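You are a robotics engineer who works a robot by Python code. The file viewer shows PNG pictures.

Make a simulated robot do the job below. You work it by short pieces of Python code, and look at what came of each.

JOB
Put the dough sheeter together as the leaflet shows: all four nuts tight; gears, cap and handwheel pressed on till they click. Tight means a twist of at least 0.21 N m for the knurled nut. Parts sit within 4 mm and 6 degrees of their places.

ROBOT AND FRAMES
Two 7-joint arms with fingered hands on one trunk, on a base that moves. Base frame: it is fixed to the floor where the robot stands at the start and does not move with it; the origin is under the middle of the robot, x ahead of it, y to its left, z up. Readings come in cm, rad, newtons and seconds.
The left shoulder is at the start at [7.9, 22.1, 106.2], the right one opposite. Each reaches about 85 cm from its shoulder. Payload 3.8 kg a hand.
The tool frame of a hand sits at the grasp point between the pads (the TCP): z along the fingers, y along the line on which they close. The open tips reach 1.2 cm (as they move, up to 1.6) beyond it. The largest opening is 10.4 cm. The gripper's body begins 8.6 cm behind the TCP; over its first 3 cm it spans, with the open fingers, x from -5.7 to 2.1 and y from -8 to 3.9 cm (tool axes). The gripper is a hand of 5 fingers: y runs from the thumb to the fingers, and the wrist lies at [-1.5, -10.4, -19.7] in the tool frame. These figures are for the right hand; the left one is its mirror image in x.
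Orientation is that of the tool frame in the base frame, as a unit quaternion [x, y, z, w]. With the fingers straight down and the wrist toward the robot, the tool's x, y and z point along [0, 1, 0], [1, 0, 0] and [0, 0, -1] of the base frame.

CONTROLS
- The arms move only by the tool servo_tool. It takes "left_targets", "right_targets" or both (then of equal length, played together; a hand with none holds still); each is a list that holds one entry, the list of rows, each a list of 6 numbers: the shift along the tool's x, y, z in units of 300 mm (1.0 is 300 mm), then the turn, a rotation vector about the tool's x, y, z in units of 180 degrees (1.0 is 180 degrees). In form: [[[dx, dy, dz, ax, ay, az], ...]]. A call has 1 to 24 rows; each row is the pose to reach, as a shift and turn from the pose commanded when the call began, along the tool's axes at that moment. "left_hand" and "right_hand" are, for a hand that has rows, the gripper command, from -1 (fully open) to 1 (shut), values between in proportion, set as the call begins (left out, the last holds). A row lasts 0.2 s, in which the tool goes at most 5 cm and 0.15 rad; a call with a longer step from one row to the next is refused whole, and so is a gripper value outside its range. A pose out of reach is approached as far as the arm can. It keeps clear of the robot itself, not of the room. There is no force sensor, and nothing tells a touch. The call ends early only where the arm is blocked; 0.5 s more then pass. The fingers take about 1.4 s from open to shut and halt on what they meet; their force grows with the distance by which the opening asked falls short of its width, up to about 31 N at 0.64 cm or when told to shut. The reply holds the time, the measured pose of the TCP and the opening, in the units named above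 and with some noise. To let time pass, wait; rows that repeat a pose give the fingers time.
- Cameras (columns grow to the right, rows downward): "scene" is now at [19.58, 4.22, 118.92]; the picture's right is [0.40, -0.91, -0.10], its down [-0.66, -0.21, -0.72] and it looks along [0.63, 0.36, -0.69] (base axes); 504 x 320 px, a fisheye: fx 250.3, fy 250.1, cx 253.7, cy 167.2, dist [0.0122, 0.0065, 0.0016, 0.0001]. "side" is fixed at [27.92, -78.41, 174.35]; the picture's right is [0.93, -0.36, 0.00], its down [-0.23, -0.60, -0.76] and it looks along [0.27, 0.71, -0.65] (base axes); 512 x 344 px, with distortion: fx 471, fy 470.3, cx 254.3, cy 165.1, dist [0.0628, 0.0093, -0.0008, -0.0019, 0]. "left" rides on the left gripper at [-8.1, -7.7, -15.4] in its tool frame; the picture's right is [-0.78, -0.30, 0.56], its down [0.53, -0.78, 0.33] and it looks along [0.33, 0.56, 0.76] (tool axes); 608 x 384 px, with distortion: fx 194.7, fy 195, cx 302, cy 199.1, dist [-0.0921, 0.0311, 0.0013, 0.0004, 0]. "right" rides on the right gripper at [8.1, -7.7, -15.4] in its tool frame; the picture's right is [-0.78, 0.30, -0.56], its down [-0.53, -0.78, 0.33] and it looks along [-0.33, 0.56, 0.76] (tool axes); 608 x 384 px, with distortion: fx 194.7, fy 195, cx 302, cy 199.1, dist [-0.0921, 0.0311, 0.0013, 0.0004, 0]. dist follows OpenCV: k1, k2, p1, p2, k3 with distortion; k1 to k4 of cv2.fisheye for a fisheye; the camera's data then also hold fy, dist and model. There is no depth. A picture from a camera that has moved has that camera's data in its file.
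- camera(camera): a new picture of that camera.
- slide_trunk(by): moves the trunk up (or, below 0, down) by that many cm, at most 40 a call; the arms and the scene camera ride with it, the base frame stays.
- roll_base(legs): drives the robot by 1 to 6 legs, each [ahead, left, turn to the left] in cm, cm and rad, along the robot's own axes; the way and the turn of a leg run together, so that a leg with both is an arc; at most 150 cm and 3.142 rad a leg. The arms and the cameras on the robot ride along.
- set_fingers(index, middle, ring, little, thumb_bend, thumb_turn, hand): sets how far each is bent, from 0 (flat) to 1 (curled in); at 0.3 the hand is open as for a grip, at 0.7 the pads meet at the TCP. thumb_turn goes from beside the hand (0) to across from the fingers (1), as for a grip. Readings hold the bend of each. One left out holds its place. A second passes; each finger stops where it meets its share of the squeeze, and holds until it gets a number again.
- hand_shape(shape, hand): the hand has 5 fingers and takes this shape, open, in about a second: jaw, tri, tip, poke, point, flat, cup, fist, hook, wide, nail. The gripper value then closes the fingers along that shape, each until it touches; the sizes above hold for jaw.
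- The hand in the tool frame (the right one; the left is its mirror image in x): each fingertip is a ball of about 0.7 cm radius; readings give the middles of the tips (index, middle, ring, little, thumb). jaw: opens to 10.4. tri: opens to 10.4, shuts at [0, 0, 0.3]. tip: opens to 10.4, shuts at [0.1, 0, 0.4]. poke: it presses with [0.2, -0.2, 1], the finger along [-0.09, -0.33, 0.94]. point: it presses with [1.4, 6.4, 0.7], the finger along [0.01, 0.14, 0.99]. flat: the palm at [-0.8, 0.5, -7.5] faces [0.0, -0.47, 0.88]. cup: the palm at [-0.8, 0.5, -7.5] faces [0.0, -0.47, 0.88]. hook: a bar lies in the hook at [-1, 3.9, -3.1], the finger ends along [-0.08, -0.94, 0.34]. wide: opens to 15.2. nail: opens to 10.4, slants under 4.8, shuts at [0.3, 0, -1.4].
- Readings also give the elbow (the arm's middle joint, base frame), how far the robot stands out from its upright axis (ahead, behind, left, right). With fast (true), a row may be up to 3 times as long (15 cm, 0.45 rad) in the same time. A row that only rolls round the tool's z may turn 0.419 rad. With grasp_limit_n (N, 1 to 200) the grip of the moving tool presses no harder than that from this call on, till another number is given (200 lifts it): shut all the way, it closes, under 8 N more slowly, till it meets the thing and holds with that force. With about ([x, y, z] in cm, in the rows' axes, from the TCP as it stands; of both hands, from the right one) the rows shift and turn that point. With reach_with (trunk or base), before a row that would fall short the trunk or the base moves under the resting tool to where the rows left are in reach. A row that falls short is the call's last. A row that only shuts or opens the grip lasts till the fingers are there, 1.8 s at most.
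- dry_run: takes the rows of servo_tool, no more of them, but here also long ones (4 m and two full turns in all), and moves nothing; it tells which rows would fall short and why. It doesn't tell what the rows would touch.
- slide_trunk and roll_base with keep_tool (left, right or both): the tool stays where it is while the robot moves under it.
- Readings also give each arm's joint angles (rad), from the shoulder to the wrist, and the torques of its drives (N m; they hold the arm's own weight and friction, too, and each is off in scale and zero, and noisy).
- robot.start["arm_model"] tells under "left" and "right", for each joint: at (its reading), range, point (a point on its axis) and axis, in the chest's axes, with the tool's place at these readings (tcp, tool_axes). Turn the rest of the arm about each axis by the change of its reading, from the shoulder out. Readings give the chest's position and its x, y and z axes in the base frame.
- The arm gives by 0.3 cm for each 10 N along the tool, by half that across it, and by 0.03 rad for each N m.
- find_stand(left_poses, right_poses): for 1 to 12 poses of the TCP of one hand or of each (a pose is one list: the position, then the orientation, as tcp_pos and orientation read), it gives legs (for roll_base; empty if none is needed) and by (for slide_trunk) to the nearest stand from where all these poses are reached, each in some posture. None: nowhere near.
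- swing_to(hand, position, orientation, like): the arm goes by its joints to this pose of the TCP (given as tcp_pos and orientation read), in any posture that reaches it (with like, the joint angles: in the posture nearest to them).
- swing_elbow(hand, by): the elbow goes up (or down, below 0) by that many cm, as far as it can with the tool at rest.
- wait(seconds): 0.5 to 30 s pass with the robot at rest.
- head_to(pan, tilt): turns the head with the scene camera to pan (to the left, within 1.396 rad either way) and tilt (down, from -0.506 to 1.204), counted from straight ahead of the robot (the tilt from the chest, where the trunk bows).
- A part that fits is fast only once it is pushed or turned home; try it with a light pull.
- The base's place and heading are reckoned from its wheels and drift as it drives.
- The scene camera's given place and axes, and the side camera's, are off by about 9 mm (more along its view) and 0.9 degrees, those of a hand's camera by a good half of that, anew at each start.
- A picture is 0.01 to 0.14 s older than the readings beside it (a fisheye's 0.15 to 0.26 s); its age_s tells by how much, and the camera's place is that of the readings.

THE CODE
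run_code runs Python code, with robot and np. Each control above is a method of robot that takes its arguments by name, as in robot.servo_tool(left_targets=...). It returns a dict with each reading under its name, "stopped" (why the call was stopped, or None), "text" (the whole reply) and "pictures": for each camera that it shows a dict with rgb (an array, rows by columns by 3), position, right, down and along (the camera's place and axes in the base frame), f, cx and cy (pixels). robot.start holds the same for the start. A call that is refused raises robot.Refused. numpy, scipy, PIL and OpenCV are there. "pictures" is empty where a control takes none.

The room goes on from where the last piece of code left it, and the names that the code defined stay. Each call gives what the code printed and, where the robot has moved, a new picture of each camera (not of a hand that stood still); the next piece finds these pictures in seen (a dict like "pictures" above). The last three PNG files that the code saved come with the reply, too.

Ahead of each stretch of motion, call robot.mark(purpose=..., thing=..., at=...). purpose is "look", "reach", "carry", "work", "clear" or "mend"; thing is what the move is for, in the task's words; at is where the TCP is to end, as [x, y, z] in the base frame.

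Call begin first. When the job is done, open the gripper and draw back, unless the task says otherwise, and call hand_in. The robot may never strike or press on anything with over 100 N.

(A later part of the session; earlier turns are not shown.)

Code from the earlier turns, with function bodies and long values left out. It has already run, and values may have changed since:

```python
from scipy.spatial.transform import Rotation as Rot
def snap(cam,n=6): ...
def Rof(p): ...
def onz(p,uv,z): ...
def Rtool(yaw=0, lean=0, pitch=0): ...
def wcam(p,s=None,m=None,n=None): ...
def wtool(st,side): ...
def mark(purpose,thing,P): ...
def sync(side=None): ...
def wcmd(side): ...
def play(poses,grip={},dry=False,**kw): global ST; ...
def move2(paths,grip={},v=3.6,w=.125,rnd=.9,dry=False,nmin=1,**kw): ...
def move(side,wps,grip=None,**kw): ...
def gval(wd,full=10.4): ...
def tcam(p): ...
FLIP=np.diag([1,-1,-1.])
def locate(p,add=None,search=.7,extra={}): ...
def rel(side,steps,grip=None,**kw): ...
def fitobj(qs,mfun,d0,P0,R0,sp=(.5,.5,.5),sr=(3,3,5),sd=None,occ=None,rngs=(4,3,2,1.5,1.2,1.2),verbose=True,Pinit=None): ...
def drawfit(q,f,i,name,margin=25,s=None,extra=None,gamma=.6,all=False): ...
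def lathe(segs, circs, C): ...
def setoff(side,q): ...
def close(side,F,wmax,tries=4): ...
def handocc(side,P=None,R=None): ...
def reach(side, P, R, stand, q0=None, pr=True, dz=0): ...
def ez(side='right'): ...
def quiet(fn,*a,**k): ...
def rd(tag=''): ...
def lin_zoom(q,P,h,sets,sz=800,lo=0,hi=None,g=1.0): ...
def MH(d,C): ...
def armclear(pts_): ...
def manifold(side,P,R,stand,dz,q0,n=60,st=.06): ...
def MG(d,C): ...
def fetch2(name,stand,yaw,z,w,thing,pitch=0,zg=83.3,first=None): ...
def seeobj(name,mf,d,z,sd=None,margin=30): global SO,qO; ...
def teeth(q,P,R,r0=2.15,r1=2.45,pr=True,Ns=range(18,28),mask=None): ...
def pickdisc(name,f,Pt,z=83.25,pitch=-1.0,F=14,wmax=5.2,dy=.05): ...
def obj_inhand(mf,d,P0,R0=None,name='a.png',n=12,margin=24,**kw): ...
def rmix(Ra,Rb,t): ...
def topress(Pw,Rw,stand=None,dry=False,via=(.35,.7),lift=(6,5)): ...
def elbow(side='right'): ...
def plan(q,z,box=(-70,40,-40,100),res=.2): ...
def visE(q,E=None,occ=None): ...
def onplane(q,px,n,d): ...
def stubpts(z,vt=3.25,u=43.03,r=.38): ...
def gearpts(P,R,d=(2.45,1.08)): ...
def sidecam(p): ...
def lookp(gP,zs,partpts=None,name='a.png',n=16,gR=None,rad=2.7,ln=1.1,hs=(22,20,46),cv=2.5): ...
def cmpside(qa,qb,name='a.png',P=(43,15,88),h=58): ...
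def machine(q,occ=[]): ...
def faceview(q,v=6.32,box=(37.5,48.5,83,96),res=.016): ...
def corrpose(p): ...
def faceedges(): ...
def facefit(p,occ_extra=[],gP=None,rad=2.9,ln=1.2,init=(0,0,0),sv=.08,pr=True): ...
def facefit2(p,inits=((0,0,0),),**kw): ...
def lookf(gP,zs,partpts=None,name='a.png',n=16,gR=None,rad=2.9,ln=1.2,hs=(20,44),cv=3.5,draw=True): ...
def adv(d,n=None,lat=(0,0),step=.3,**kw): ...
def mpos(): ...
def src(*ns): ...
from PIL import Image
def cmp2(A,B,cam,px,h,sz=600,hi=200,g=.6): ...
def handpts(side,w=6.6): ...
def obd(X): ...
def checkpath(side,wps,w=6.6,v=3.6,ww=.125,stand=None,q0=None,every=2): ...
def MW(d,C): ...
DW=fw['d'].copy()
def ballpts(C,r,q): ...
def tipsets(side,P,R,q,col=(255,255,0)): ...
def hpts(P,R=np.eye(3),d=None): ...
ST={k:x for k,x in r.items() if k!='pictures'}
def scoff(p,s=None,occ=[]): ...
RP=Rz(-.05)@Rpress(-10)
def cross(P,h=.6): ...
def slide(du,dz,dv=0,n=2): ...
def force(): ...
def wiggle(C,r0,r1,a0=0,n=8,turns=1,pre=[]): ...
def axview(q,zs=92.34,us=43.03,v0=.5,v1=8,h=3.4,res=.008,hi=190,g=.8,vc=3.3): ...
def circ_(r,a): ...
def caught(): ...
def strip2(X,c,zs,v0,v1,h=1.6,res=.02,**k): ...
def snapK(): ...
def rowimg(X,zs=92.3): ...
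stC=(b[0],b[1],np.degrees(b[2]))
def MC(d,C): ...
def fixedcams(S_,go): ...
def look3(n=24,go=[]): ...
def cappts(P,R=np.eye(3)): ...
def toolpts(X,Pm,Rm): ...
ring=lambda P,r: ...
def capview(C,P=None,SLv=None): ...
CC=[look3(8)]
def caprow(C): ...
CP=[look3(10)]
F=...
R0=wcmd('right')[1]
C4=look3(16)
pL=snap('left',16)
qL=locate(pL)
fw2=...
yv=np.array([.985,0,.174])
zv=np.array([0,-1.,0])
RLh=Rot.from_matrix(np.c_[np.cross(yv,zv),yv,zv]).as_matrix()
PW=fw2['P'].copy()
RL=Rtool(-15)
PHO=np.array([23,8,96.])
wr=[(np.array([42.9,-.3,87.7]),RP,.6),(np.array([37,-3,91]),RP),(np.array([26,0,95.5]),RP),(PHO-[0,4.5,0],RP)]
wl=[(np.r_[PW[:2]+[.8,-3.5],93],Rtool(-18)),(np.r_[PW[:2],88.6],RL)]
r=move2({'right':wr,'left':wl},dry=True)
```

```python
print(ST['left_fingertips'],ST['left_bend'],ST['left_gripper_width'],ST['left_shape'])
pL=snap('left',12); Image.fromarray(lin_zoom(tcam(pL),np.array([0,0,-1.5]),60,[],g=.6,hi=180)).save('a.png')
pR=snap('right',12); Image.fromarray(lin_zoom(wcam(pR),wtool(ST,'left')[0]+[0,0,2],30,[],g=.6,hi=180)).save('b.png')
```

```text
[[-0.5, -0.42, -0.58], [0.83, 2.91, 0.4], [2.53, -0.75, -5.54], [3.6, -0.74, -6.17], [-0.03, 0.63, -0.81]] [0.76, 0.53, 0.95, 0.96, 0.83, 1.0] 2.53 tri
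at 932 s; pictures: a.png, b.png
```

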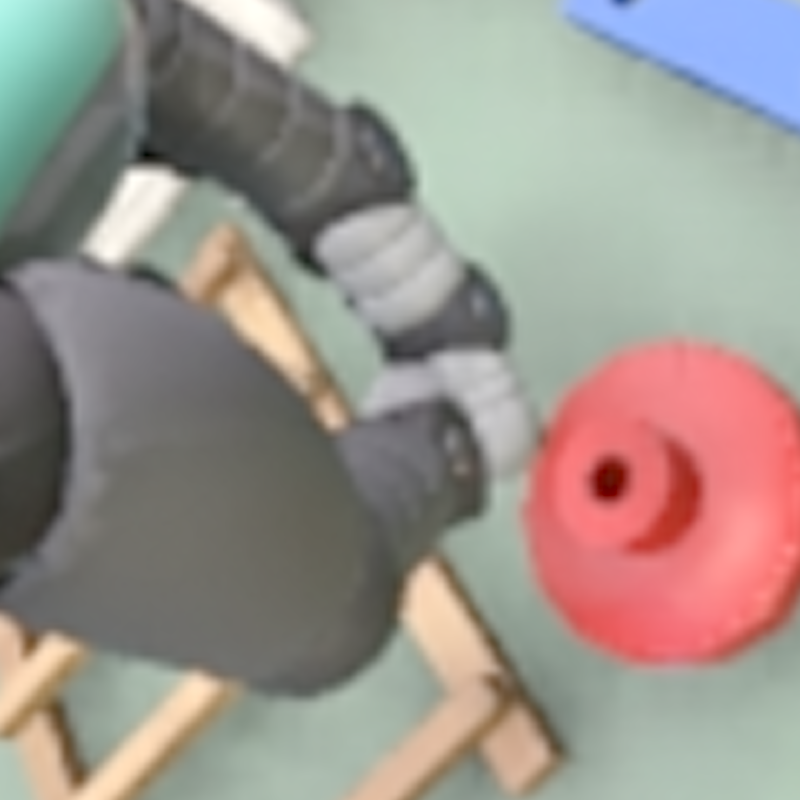

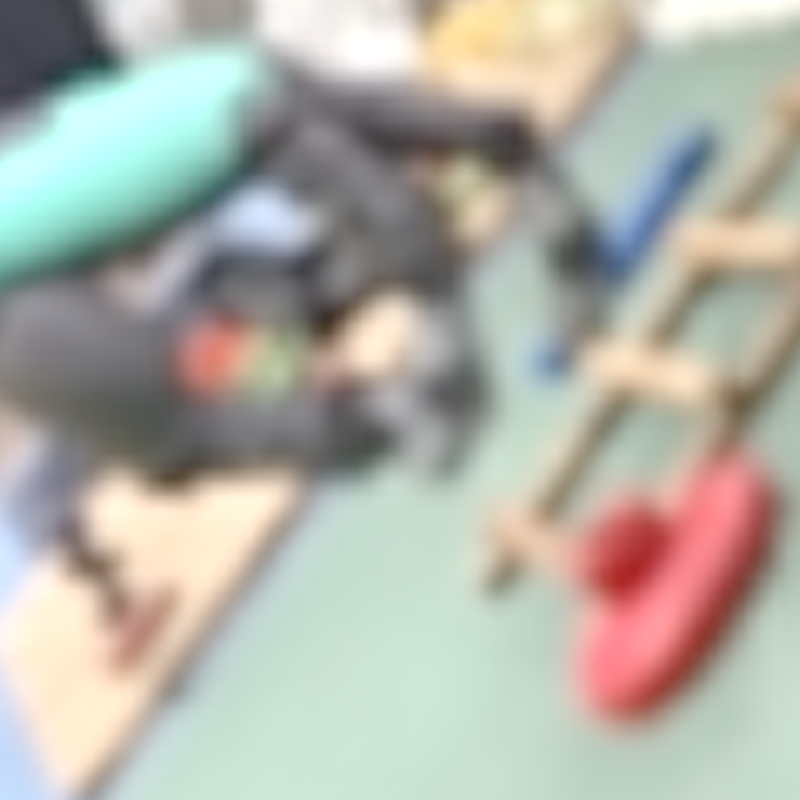

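```python
def setf(**k):
    global ST
    r=robot.set_fingers(**k); ST={k_:x for k_,x in r.items() if k_!='pictures'}; s=k['hand']; print(r['stopped'],ST[s+'_fingertips'],ST[s+'_bend'])
setf(hand='left',thumb_bend=.95,index=.4)
```

```text
None [[-0.65, 4.03, 0.51], [0.83, 2.91, 0.4], [2.53, -0.75, -5.54], [3.6, -0.74, -6.17], [-0.92, 2.92, -2.08]] [0.44, 0.53, 0.95, 0.96, 0.92, 1.0]
at 935 s; pictures: scene, left, side
```

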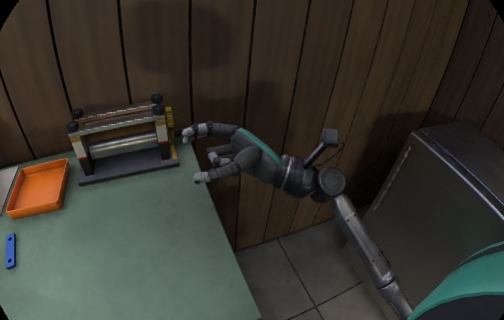

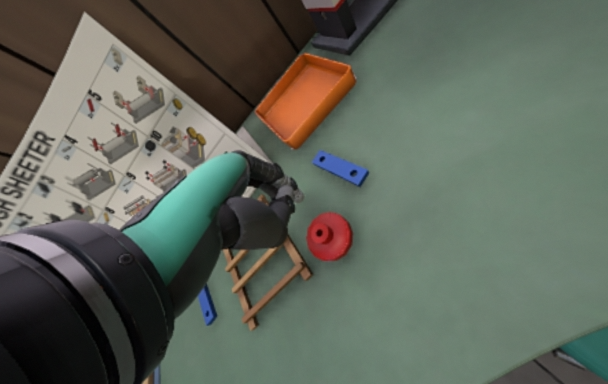

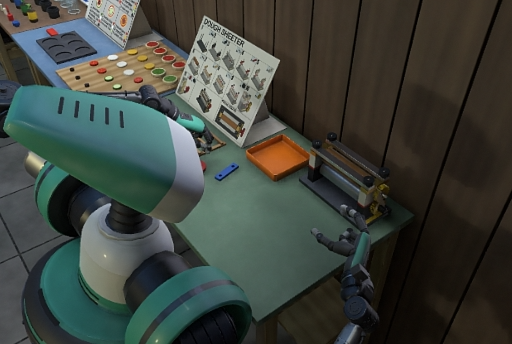

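```python
qL=locate(snap('left',16)); PtL,RtL=setoff('left',qL)
fl=fitobj([qL],MW,DW,PW,np.eye(3),sp=(.5,.5,.02),sr=(.01,.01,.01),rngs=(3,2,1.5,1.2,1)); print('wheel',fl['P'].round(2),'tool',PtL.round(2))
Pc,Rc=wcmd('left'); dxy=fl['P'][:2]+.15*Rc[:2,1]-PtL[:2]-.1*Rc[:2,0]*-1; print(dxy.round(2))
PL1=np.r_[Pc[:2]+dxy,84.65]
move('left',[(PL1+[0,0,2.2],Rc,.2)],grip=gval(4.4),nmin=6); print(ST['left_fingertips'],ST['left_shape'])
p=snap('left',16); qq=tcam(p); Pm,Rm=wtool(ST,'left')
h0=fitobj([qq],MW,DW,np.array([0,-.15,1.8]),FLIP,occ=handocc('left'),sp=(.4,.4,.3),sr=(.3,.3,.01),rngs=(4,3,2,1.5,1.2,1)); print('hub top in tool',h0['P'].round(2))
Image.fromarray(lin_zoom(qq,np.array([0,0,1.5]),45,[(h0['X'],(0,255,255))]+[(ballpts(np.array(ST['left_fingertips'][i]),.7,qq),(255,255,0)) for i in (0,1,4)],g=.7,hi=220)).save('a.png')
```

```text
pnp left 3 med 0.03 max 0.1 [0.05 0.01 0.13] [ 3.2 -3.7 -0.7]
 off [0.14 0.08 0.35] [ 0.57 -0.11 -0.23]
fit n [121] med 0.17 px dP [-0.03  0.   -0.  ] dR [ 0. -0.  0.] sd [0.01 0.01 0.02] [0. 0. 0.] d 
wheel [15.97 52.27 85.04] tool [16.15 52.34 88.95]
[-0.   -0.02]
left t 936.4 P [15.99 52.37 86.88] err [-0.01  0.12  0.03] [ 0.4  0.1 -0.1] w 4.31 q [ 1.02  1.93 -0.97  2.18  1.67 -0.68  0.04]
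[[-0.88, 2.89, 0.42], [0.96, 2.89, 0.34], [2.53, -0.75, -5.54], [3.6, -0.74, -6.17], [-0.05, -3.0, 0.33]] tri
fit n [105] med 0.15 px dP [-0.12 -0.03 -0.42] dR [0. 0. 0.] sd [0.02 0.02 0.06] [0.2 0.3 0. ] d 
hub top in tool [-0.12 -0.12  2.22]
at 936 s; pictures: scene, left, side, a.png
```

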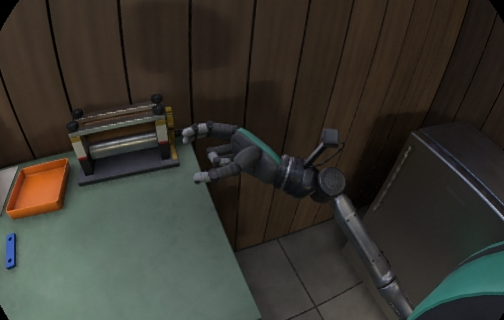

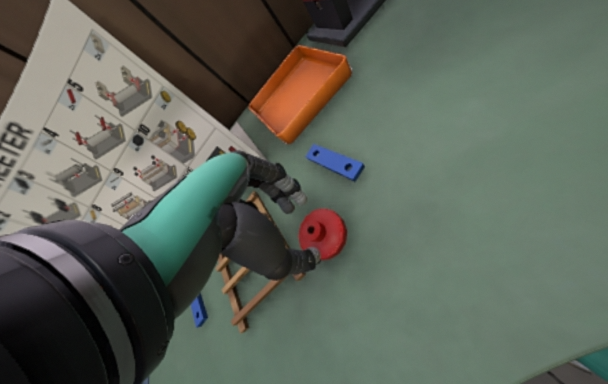

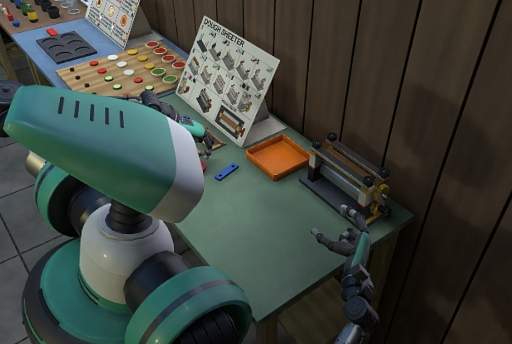

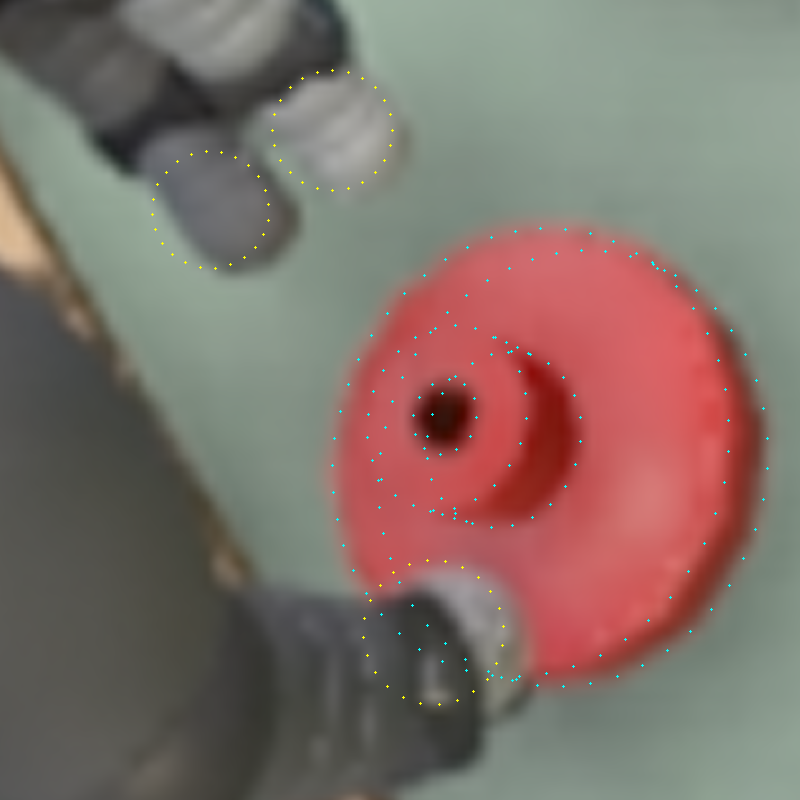

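```python
PL1[2]=84.70; PL1[:2]+=[0,-.03]
move('left',[(PL1,Rc,.4)],nmin=4); t0=np.array(ST['left_joint torques'])
close('left',14,2.6); print((np.array(ST['left_joint torques'])-t0).round(1), ez('left').round(2))
pl1=snap('left',12)
mark('carry','handwheel (to the right hand)',PHO+[0,2.7,0])
rel('left',[(0,0,.6),(0,0,1.5),(0,-.3,3),(0,-1,4.5)]); print(ST['left_fingertips'],ST['left_gripper_width'])
pl2=snap('left',12)
Image.fromarray(cmp2({'S':{'left':pl1}},{'S':{'left':pl2}},'left',(310,230),36,g=.7,hi=220)).save('a.png')
hl=fitobj([tcam(pl2)],MW,DW,np.array([0,-.2,0.05]),FLIP,occ=[(a,b,r*.85) for a,b,r in handocc('left')],sp=(.3,.3,.3),sr=(3,3,.01),rngs=(3,2,1.5,1.2,1)); print(hl['P'].round(2),np.degrees(hl['R'][:2,2]).round(1)); drawfit(tcam(pl2),hl,0,'b.png',margin=20,all=True)
P0,R0=wcmd('left')
wl=[(np.array([18,44,94.5]),rmix(R0,RLh,.22)),(np.array([21,29,97.5]),rmix(R0,RLh,.68)),(PHO+[0,8,0],RLh),(PHO+[0,2.7,0],RLh,.6)]
checkpath('left',wl,w=1.5,every=2); r=move('left',wl,dry=True)
```

```text
left t 937.5 P [16.06 52.33 84.76] err [0.06 0.11 0.06] [ 0.3  0.2 -0.1] w 4.31 q [ 0.99  1.91 -1.    2.17  1.61 -0.62  0.06]
left t 938.8 P [15.97 52.3  84.82] err [-0.03  0.08  0.12] [ 0.3 -0.1  0. ] w 1.85 q [ 0.99  1.92 -1.    2.17  1.62 -0.62  0.06]
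[[-0.89, 1.22, 0.39], [0.91, 1.13, 0.41], [2.53, -0.75, -5.54], [3.6, -0.74, -6.17], [-0.02, -2.18, 0.25]]
[-1.3  0.3 -1.6  0.6  0.2 -0.6 -0.1] [-0.03  0.08  0.12]
left t 940.1 P [15.87 51.43 89.29] err [-0.13  0.21  0.09] [0.3 0.2 0. ] w 0.9 q [ 1.04  1.94 -0.91  2.2   1.7  -0.74  0.07]
[[-0.98, 0.76, 0.44], [0.95, 0.76, 0.32], [2.52, -0.76, -6.13], [3.57, -0.75, -6.7], [0.16, -1.93, 0.34]] 0.9
fit n [50] med 0.30 px dP [ 0.11 -0.04  0.07] dR [ 1.4 -0.2 -0. ] sd [0.06 0.05 0.11] [1.  1.1 0. ] d 
[ 0.11 -0.16 -0.02] [-0.2  1.4]
0 [16.2 50.5 89.7] table 6.5 arm 21.7 elbow [-25.  63. 113.] err 0.0 mg 0.32
2 [17.2 46.7 92.4] table 9.0 arm 23.3 elbow [-24.  63. 111.] err 0.0 mg 0.35
4 [18.4 41.7 94.8] table 11.3 arm 23.3 elbow [-22.  64. 110.] err 0.0 mg 0.37
6 [19.5 36.7 96. ] tray 11.5 arm 21.2 elbow [-21.  64. 109.] err 0.0 mg 0.36
8 [20.5 31.7 96.9] tray 11.0 arm 18.1 elbow [-19.  64. 108.] err 0.0 mg 0.35
10 [21.4 26.1 97.1] mach 9.9 arm 13.8 elbow [-17.  62.  99.] err 0.0 mg 0.34
12 [22.4 19.9 96.5] table 8.5 arm 4.0 elbow [-16.  51.  84.] err 0.0 mg 0.36
14 [22.9 14.5 96. ] table 5.4 arm 1.1 elbow [-16.  46.  81.] err 0.0 mg 0.41
16 [23.  11.3 96. ] table 5.1 arm 0.7 elbow [-14.  46.  81.] err 0.0 mg 0.42
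17 [23.  10.7 96. ] table 5.1 arm 0.8 elbow [-14.  46.  82.] err 0.0 mg 0.43
every row is in reach
left fingertips at the last pose, as now bent (base frame): [[70.0, -6.8, 97.0], [70.2, -6.6, 95.2], [67.2, -0.6, 93.4], [67.2, -0.1, 92.3], [67.5, -7.3, 95.5]]
at 940 s; pictures: scene, left, side, a.png, b.png
```

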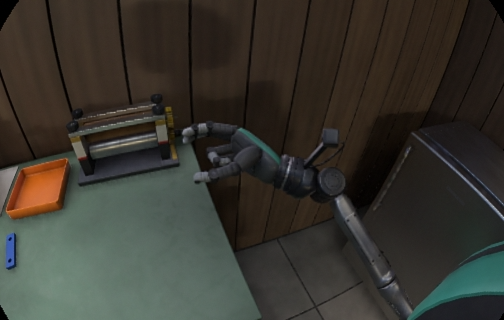

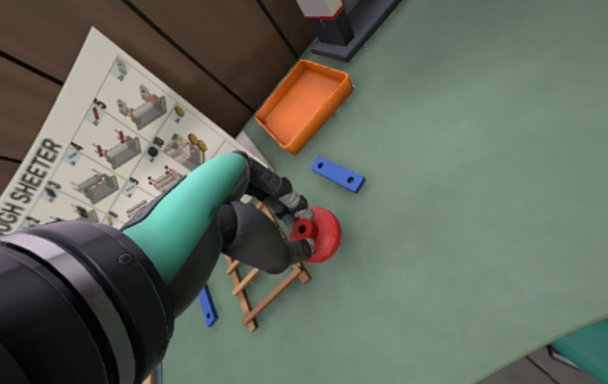

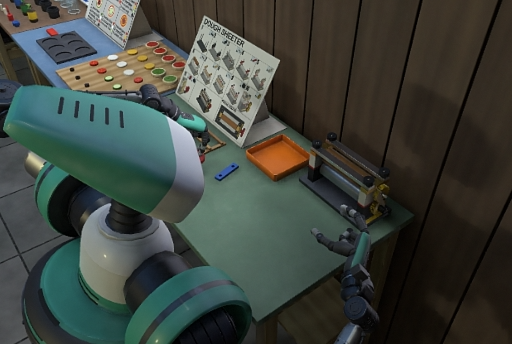

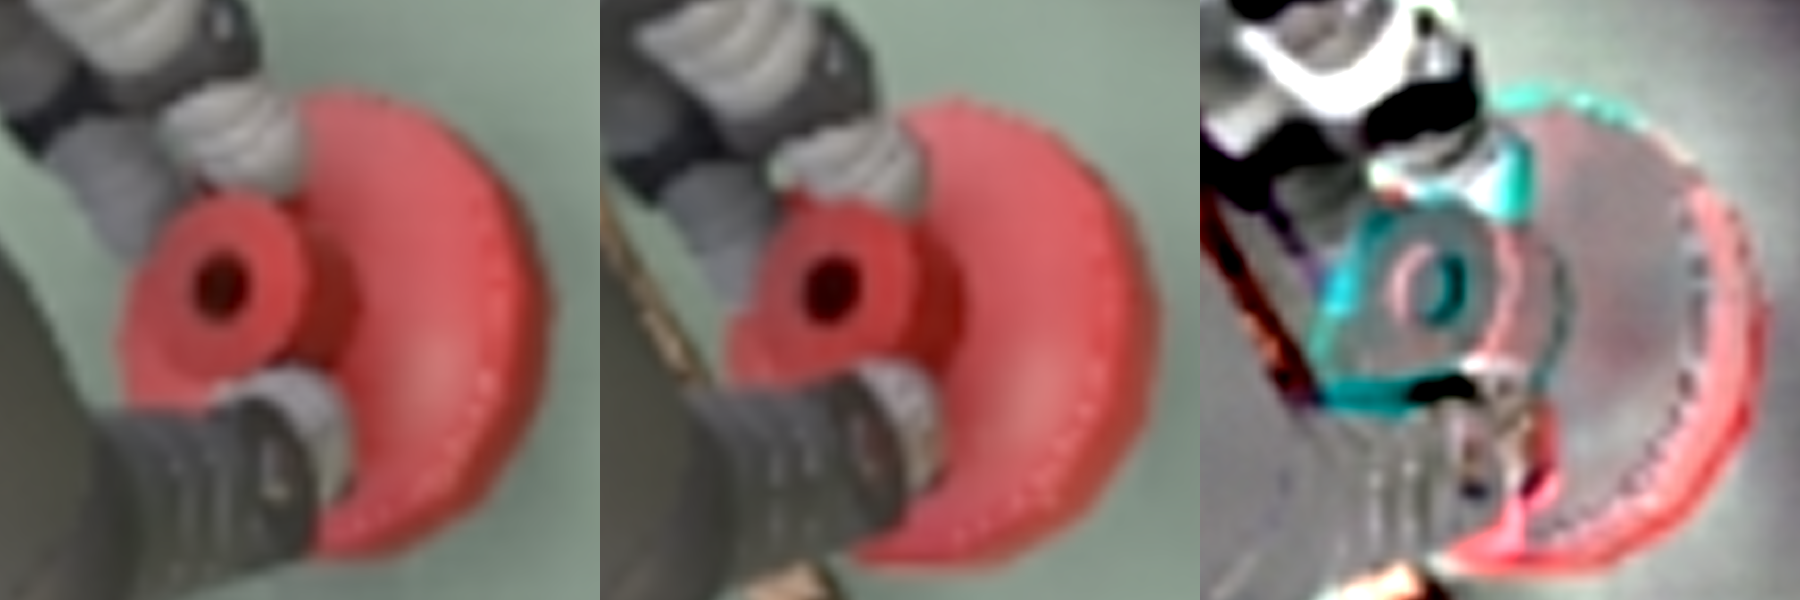

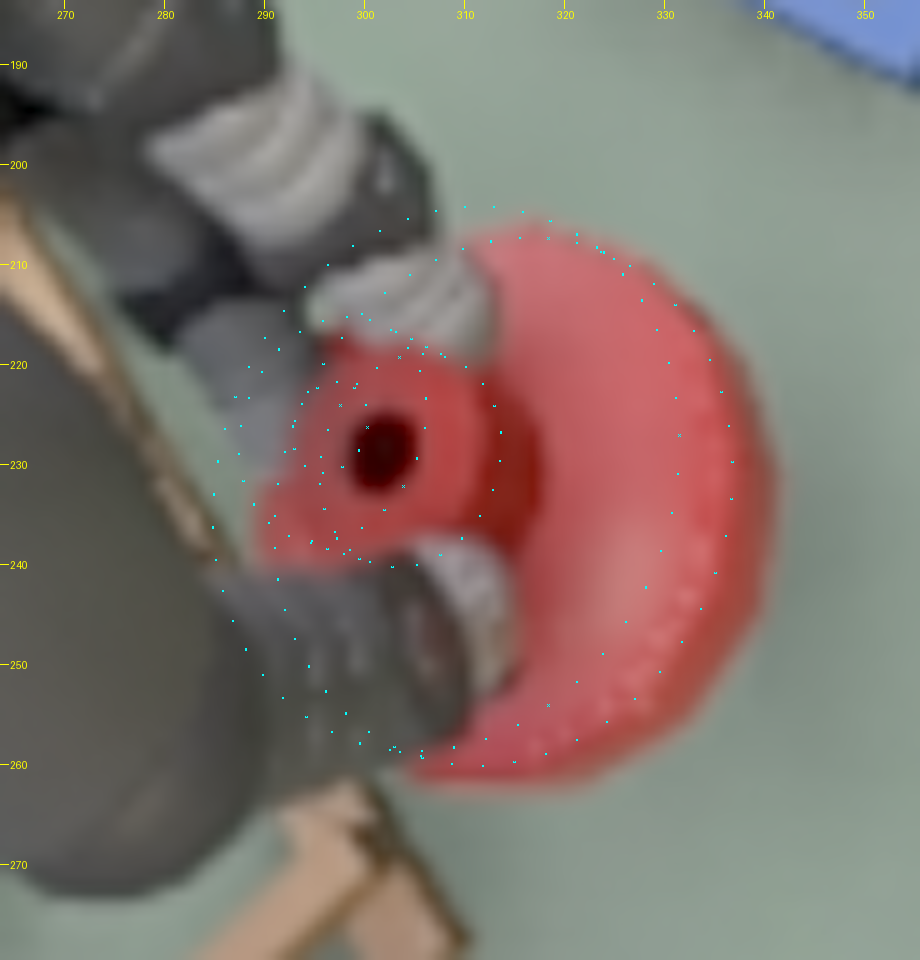

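```python
def RLside(a): 
    yv=np.array([np.cos(np.radians(a)),0,-np.sin(np.radians(a))]); return np.c_[np.cross(yv,zv),yv,zv]
for a_ in (20,35):
    RLh=RLside(a_); print('roll',a_)
    wl=[(np.array([18,44,94.5]),rmix(R0,RLh,.22)),(np.array([21,29,97.5]),rmix(R0,RLh,.68)),(PHO+[0,8,0],RLh),(PHO+[0,2.7,0],RLh,.6)]
    checkpath('left',wl,w=1.5,every=3); r=move('left',wl,dry=True)
```

```text
roll 20
0 [16.2 50.6 89.7] table 6.4 arm 21.7 elbow [-25.  63. 113.] err 0.0 mg 0.32
3 [17.8 44.7 93.7] table 10.1 arm 24.6 elbow [-22.  64. 110.] err 0.0 mg 0.38
6 [19.3 37.7 95.8] tray 10.9 arm 23.8 elbow [-19.  64. 109.] err 0.0 mg 0.40
9 [20.7 30.6 97.1] tray 10.0 arm 20.8 elbow [-17.  64. 107.] err 0.0 mg 0.38
12 [22.  22.4 96.7] table 8.6 arm 13.9 elbow [-13.  62.  99.] err 0.0 mg 0.33
15 [23.  14.4 96. ] table 7.0 arm 5.5 elbow [-11.  55.  89.] err 0.0 mg 0.33
18 [23.  10.7 96. ] table 6.9 arm 2.9 elbow [-11.  48.  83.] err 0.0 mg 0.34
every row is in reach
left fingertips at the last pose, as now bent (base frame): [[70.4, -6.6, 96.6], [69.7, -6.8, 94.8], [66.0, -1.0, 93.8], [65.5, -0.6, 92.8], [67.5, -7.3, 96.5]]
roll 35
0 [16.2 50.6 89.7] table 6.4 arm 21.8 elbow [-25.  63. 113.] err 0.0 mg 0.32
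3 [17.8 44.7 93.7] table 10.0 arm 25.1 elbow [-21.  64. 110.] err 0.0 mg 0.39
6 [19.2 37.8 95.7] table 10.7 arm 24.1 elbow [-18.  64. 108.] err 0.0 mg 0.43
9 [20.6 30.8 97.1] table 9.9 arm 20.3 elbow [-15.  63. 106.] err 0.0 mg 0.42
12 [22.  22.7 96.8] table 7.9 arm 11.5 elbow [-12.  61.  97.] err 0.0 mg 0.36
15 [22.9 14.7 96. ] table 6.3 arm 4.0 elbow [-10.  54.  88.] err 0.0 mg 0.34
18 [23.  10.7 96. ] table 6.2 arm 1.7 elbow [-9. 47. 84.] err 0.0 mg 0.35
every row is in reach
left fingertips at the last pose, as now bent (base frame): [[70.6, -6.6, 96.3], [69.4, -6.9, 94.8], [65.5, -1.1, 94.3], [64.8, -0.8, 93.4], [67.7, -7.3, 97.0]]
at 940 s; pictures: scene, side
```

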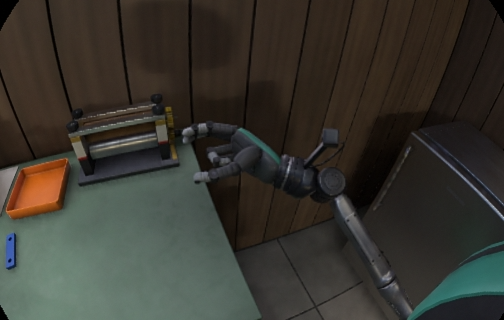

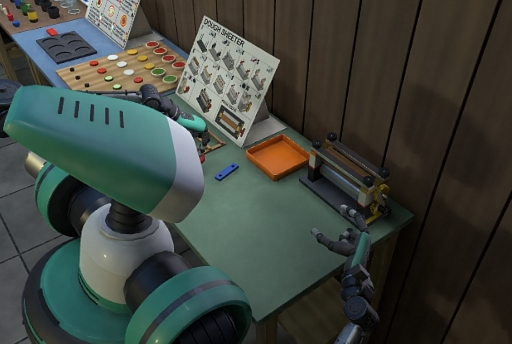

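```python
PHO=np.array([19,13,97.5]); RLh=RLside(18)
wl=[(np.array([17,45,94.5]),rmix(R0,RLh,.22)),(np.array([18.5,32,98]),rmix(R0,RLh,.68)),(PHO+[0,8,0],RLh),(PHO+[0,2.7,0],RLh,.6)]
wr=[(PHO-[0,3.2,0],RP,.4)]
checkpath('left',wl,w=1.5,every=3); checkpath('right',wr,w=7.4,every=4); r=move2({'left':wl,'right':wr},dry=True)
```

```text
0 [16.1 50.7 89.7] table 6.4 arm 21.7 elbow [-25.  63. 113.] err 0.0 mg 0.32
3 [16.9 45.6 93.7] table 10.1 arm 24.6 elbow [-23.  64. 110.] err 0.0 mg 0.37
6 [17.6 39.5 96. ] table 11.5 arm 23.9 elbow [-22.  64. 109.] err 0.0 mg 0.38
9 [18.3 33.4 97.5] table 11.2 arm 21.0 elbow [-20.  64. 109.] err 0.0 mg 0.34
12 [18.8 26.3 97.7] table 9.8 arm 15.9 elbow [-18.  64. 108.] err 0.0 mg 0.25
15 [19.  19.4 97.5] table 8.6 arm 11.9 elbow [-15.  62. 100.] err 0.0 mg 0.18
18 [19.  15.7 97.5] table 8.5 arm 9.1 elbow [-14.  58.  91.] err 0.0 mg 0.17
0 [22.8  3.8 96.1] mach 9.2 arm 13.7 elbow [-17. -20.  81.] err 0.0 mg 0.40
4 [20.3  7.8 97. ] table 9.4 arm 11.1 elbow [-19. -21.  81.] err 0.0 mg 0.27
7 [19.   9.8 97.5] table 9.2 arm 10.1 elbow [-19. -22.  81.] err 0.0 mg 0.22
every row is in reach
left fingertips at the last pose, as now bent (base frame): [[65.1, -3.0, 98.2], [64.5, -3.1, 96.4], [60.8, 2.7, 95.3], [60.3, 3.0, 94.3], [62.2, -3.7, 98.0]]
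right fingertips at the last pose, as now bent (base frame): [[69.6, -7.1, 99.2], [69.9, -7.0, 97.4], [67.0, -14.0, 94.9], [67.2, -14.7, 93.8], [61.4, -9.6, 96.7]]
at 940 s; pictures: scene, side
```

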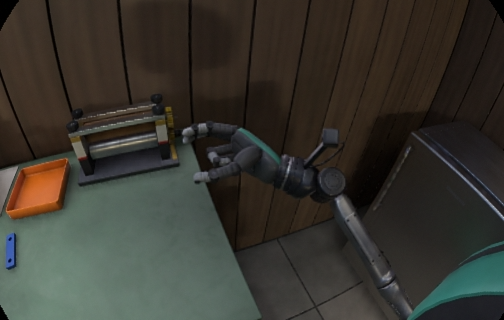

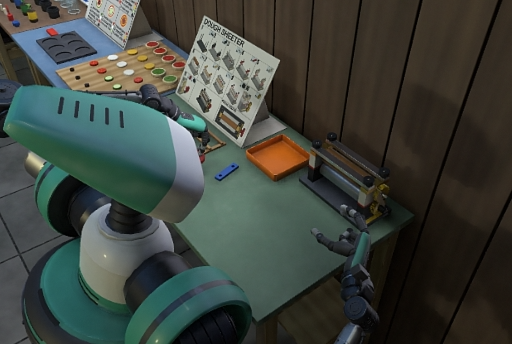

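```python
move2({'left':wl,'right':wr}); elbow(); elbow('left'); print(ST['left_fingertips'])
H1={c:snap(c,16) for c in ('right','left','scene','side')}
Pm,Rm=wtool(ST,'right'); Pl,Rl=wtool(ST,'left'); qt=tcam(H1['right'])
hub=Pl+Rl@np.array([0,-.4,-.25]); Rw=Rm.T@Rl@FLIP
print('hub top in right tool',toolpts(hub,Pm,Rm).round(2))
qsH=wcam(H1['scene'])
Image.fromarray(np.hstack([lin_zoom(qt,toolpts(hub,Pm,Rm)[0]-[0,0,2],45,[(hpts(toolpts(hub,Pm,Rm)[0],Rw),(0,255,255))],g=.6,hi=200,sz=900),lin_zoom(qsH,hub-[0,2,0],55,[(hpts(hub,Rl@FLIP),(0,255,255))]+tipsets('right',Pm,Rm,qsH)+tipsets('left',Pl,Rl,qsH),g=.6,hi=200,sz=900)])).save('a.png')
```

```text
left t 944.5 P [18.96 15.7  97.4 ] err [-0.04 -0.   -0.1 ] [ 0.2  0.1 -0. ] w 0.85 q [ 1.    1.25 -1.05  2.34  0.92 -0.19  2.16]
right t 944.5 P [18.94  9.69 97.52] err [-0.06 -0.11  0.02] [ 0.1  0.  -0.2] w 7.4 q [ 0.12  0.49 -0.14  2.3   1.46 -0.55  0.63]
elbow [-18.6 -23.1  81.7] wrist [  8.9 -10.1  94.3] clear 10.3 chest [-23.3  12.3 108.7] [ 0.12  0.49 -0.14  2.3   1.46 -0.55  0.63]
elbow [-11.3  61.6 100.6] wrist [ 8.6 35.3 99.3] clear 11.7 chest [-23.3  12.3 108.7] [ 1.    1.25 -1.05  2.34  0.92 -0.19  2.16]
[[-0.98, 0.76, 0.44], [0.86, 0.7, 0.33], [2.51, -0.48, -6.62], [3.7, -0.53, -7.06], [0.0, -1.97, 0.3]]
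hub top in right tool [[ 0.07 -0.38  6.26]]
at 944 s; pictures: scene, right, left, side, a.png
```

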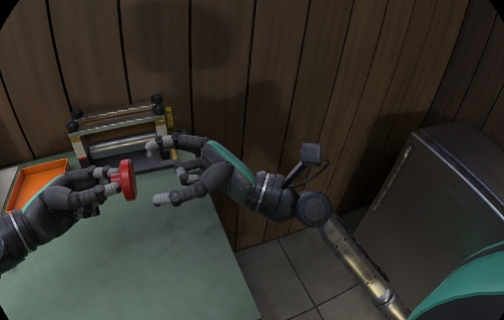

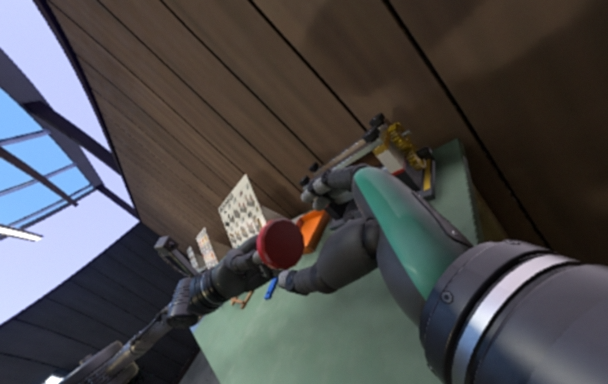

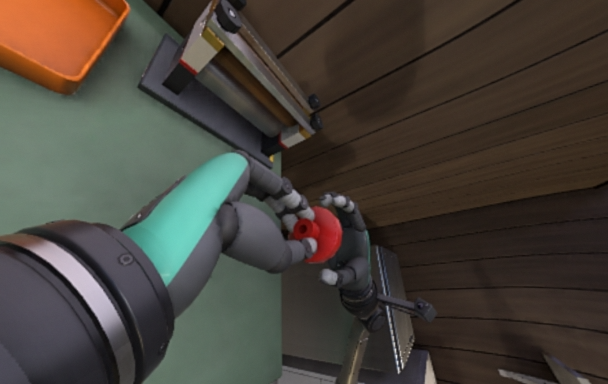

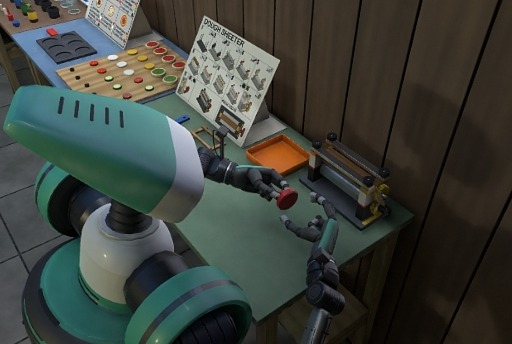

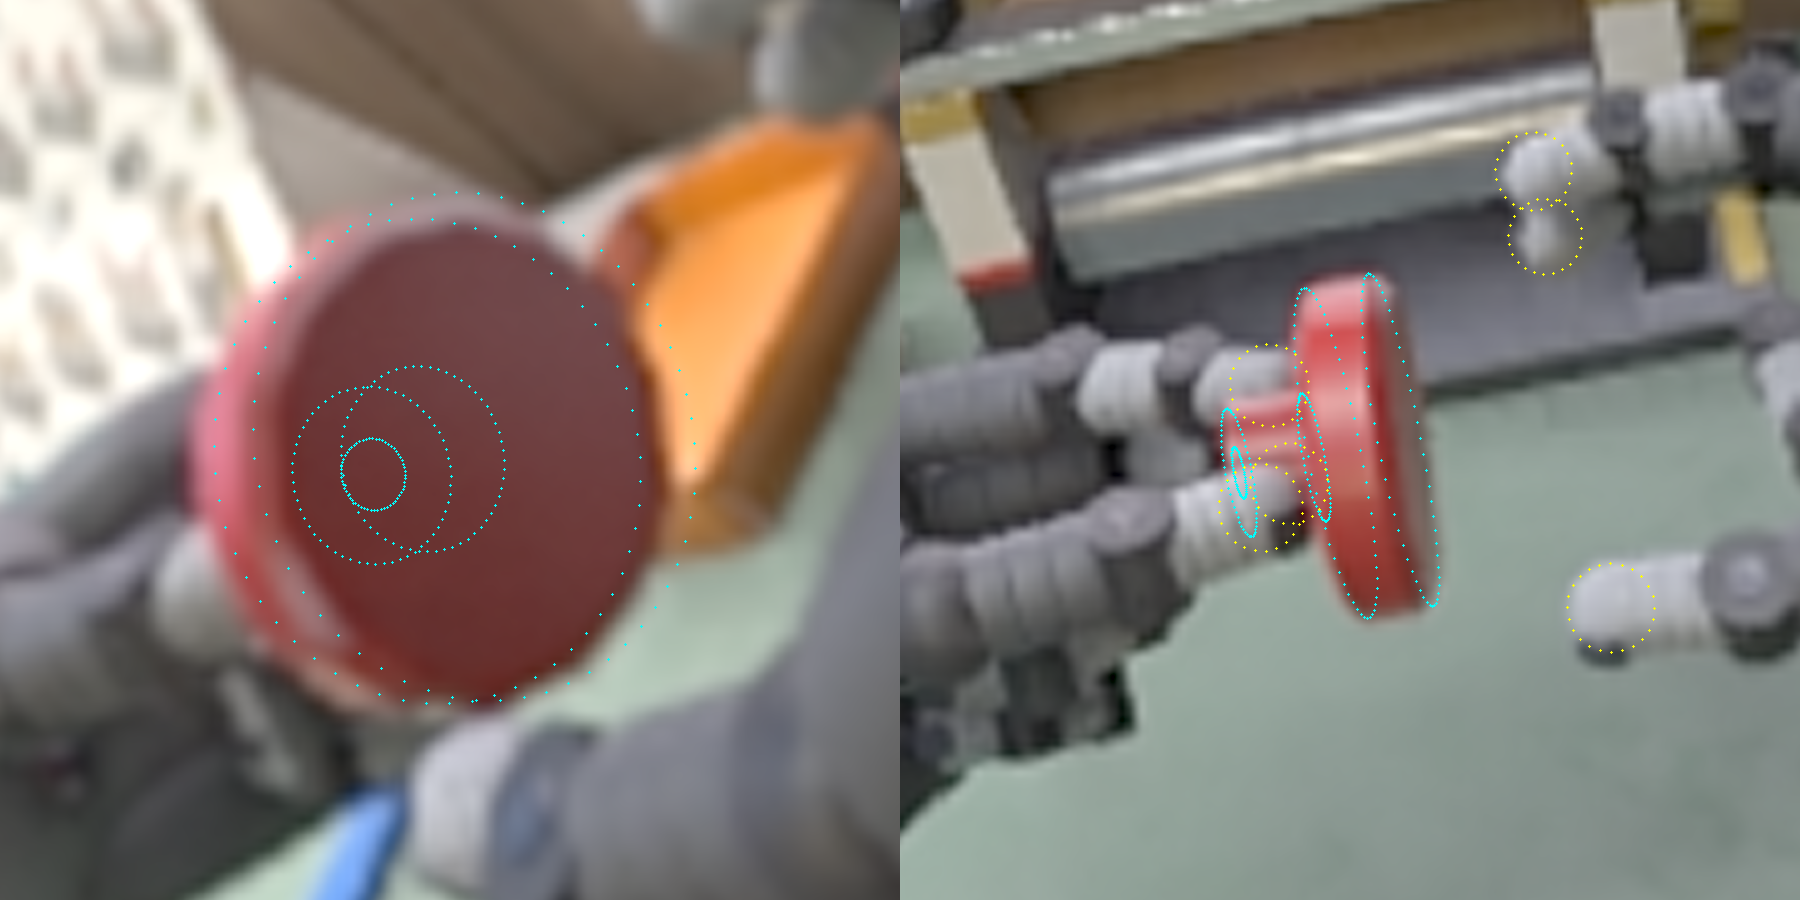

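```python
def MW2(d,C):
    rh,hh,R_,h1,h2,h3,R3=d
    return lathe([(rh,-hh,0,5),(R_,-h2,-h1,3)],[(rh,0,1,24,1),(R_,-h1,1,48,1),(R_,-h2,-1,48,1),(R3,-h3,-1,48,1)],C)
MW2.vd=True
def intool(q,Pm,Rm):
    q2=dict(q); q2['position']=Rm.T@(q['position']-Pm); q2['right'],q2['down'],q2['along']=(Rm.T@Rof(q)).T; return q2
def lf_occ(Pl,Rl,Pm,Rm): return [(toolpts(a,Pm,Rm)[0],toolpts(b,Pm,Rm)[0],r*.8) for a,b,r in handocc('left',Pl,Rl)]
qst=intool(qsH,Pm,Rm)
hw=fitobj([qt,qst],MW2,[1.09,1.35,2.8,1.8,2.65,2.95,2.55],toolpts(hub,Pm,Rm)[0]+[.15,-.1,0],np.eye(3),occ=handocc('right')+lf_occ(Pl,Rl,Pm,Rm),sp=(.3,.3,.3),sr=(3,3,.01),sd=[0,0,.05,.1,.15,.05,.15],rngs=(3,2,1.5,1.2,1))
print(hw['P'].round(2),np.degrees(hw['R'][:2,2]).round(1)); DW2=hw['d'].copy()
Image.fromarray(np.hstack([lin_zoom(q_,hw['P']-[0,0,2],h,[(hw['Xs'][i][hw['k'][i]],(0,255,255))],g=.6,hi=200,sz=900) for i,(q_,h) in enumerate(((qt,36),(qst,28)))])).save('a.png')
```

```text
fit n [95, 112] med 0.21 px dP [ 0.06  0.04 -0.12] dR [-2.4  2.4 -0. ] sd [0.02 0.02 0.03] [0.3 0.3 0. ] d [1.09 1.35 2.83 1.65 2.73 3.02 2.57]
[ 0.28 -0.43  6.14] [2.4 2.4]
at 944 s; pictures: a.png
```

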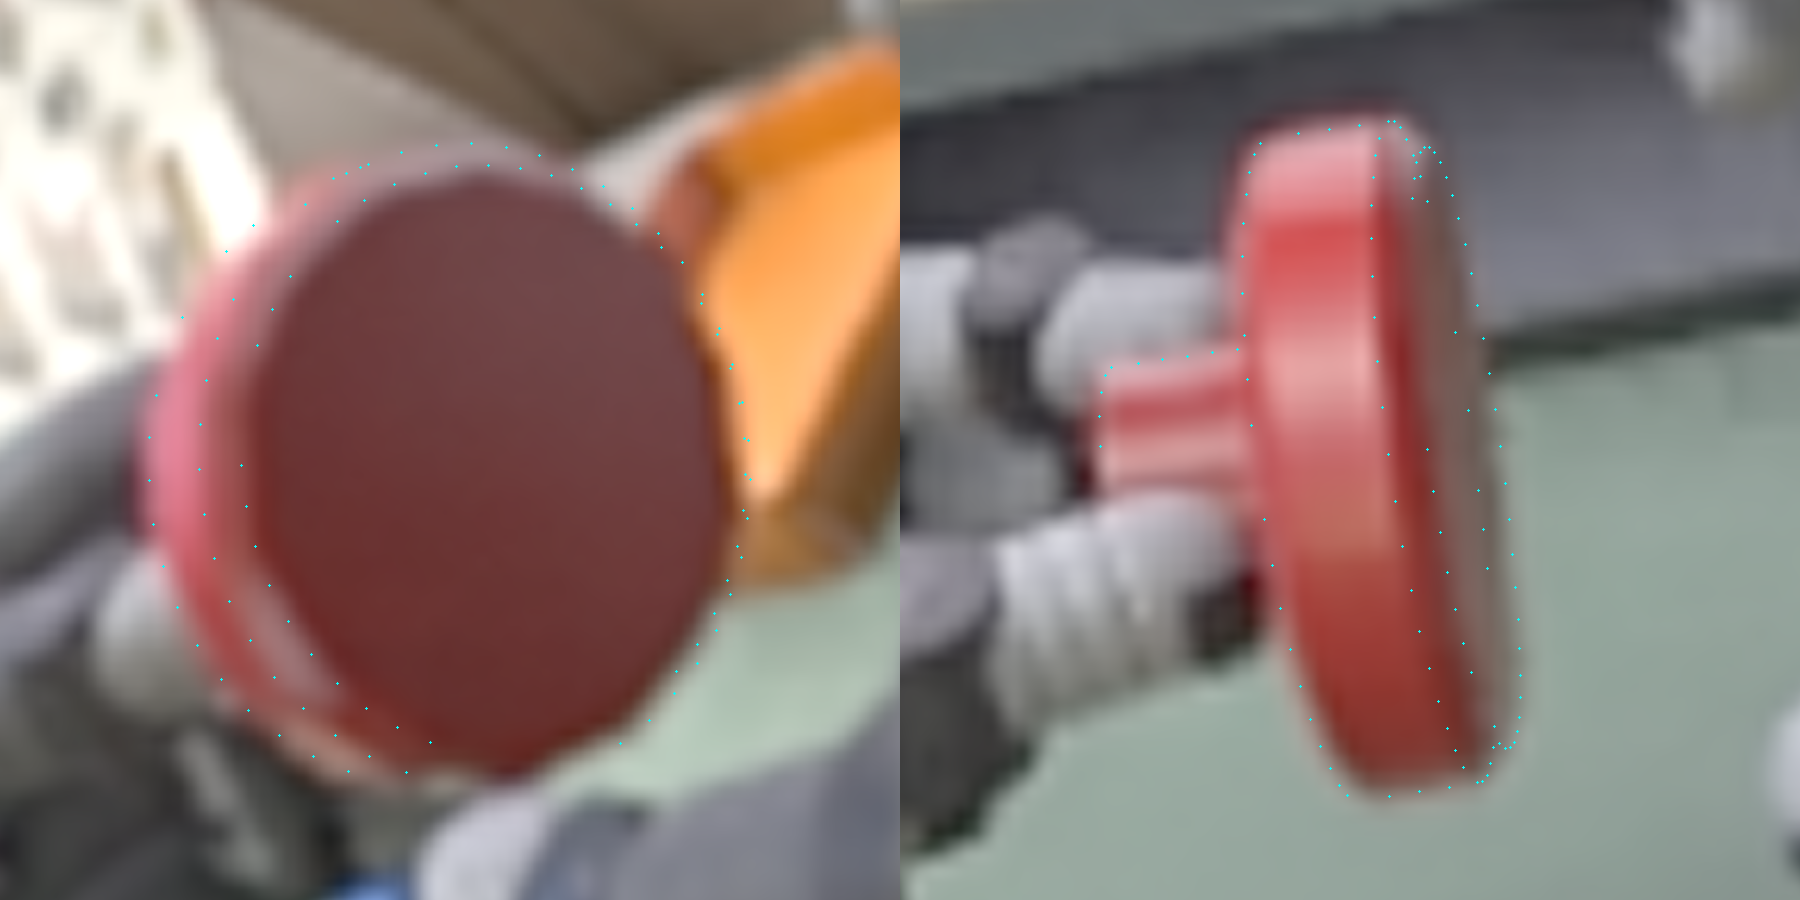

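```python
Pc,Rc=wcmd('right'); Rw=hw['R']; Rw=Rot.align_vectors([Rw[:,2]],[[0,0,1.]])[0].as_matrix()
rimc=hw['P']-2.25*Rw[:,2]; R1=Rc@Rw; P1=Pc+Rc@(rimc-Rw@np.array([.02,-.25,.37]))
mark('reach','handwheel (take it from the left hand)',P1)
move('right',[(P1-1.5*R1[:,2],R1),(P1,R1,.5)],nmin=4)
def wheelfit(P0,R0=np.eye(3),n=14,name='a.png',withleft=True,cams=('scene',),sr=(3,3,.01),qs_=None):
    S_={c:snap(c,n) for c in ('right',)+cams}; Pm,Rm=wtool(ST,'right'); qs=[tcam(S_['right'])]+[intool(wcam(S_[c]),Pm,Rm) for c in cams]
    occ=[(a,b,r*.9) for a,b,r in handocc('right')]+(lf_occ(*wtool(ST,'left'),Pm,Rm) if withleft else [])
    f=fitobj(qs,MW2,DW2,np.array(P0,float),R0,occ=occ,sp=(.3,.3,.3),sr=sr,rngs=(3,2,1.5,1.2,1)); print(' hub top',f['P'].round(2),'tilt',np.degrees(f['R'][:2,2]).round(1),'rim',(f['P']-2.25*f['R'][:,2]).round(2))
    if name: Image.fromarray(np.hstack([lin_zoom(q_,f['P']-[0,0,2],h,[(f['Xs'][i][f['k'][i]],(0,255,255))]+tipsets('right',np.zeros(3),np.eye(3),q_),g=.6,hi=200,sz=900) for i,(q_,h) in enumerate(zip(qs,(50,36)))])).save(name)
    f['S']=S_; return f
h2=wheelfit([.02,-.25,2.62])
```

```text
right t 945.5 P [18.78 13.17 97.69] err [ 0.09 -0.15  0.09] [-0.2 -0.1 -0.1] w 7.4 q [ 0.13  0.4  -0.25  2.31  1.25 -0.49  0.73]
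fit n [94, 102] med 0.24 px dP [ 0.06 -0.13 -0.07] dR [ 0.5  0.4 -0. ] sd [0.02 0.02 0.01] [0.3 0.2 0. ] d 
 hub top [ 0.08 -0.38  2.55] tilt [ 0.4 -0.5] rim [ 0.07 -0.36  0.3 ]
at 946 s; pictures: scene, right, side, a.png
```

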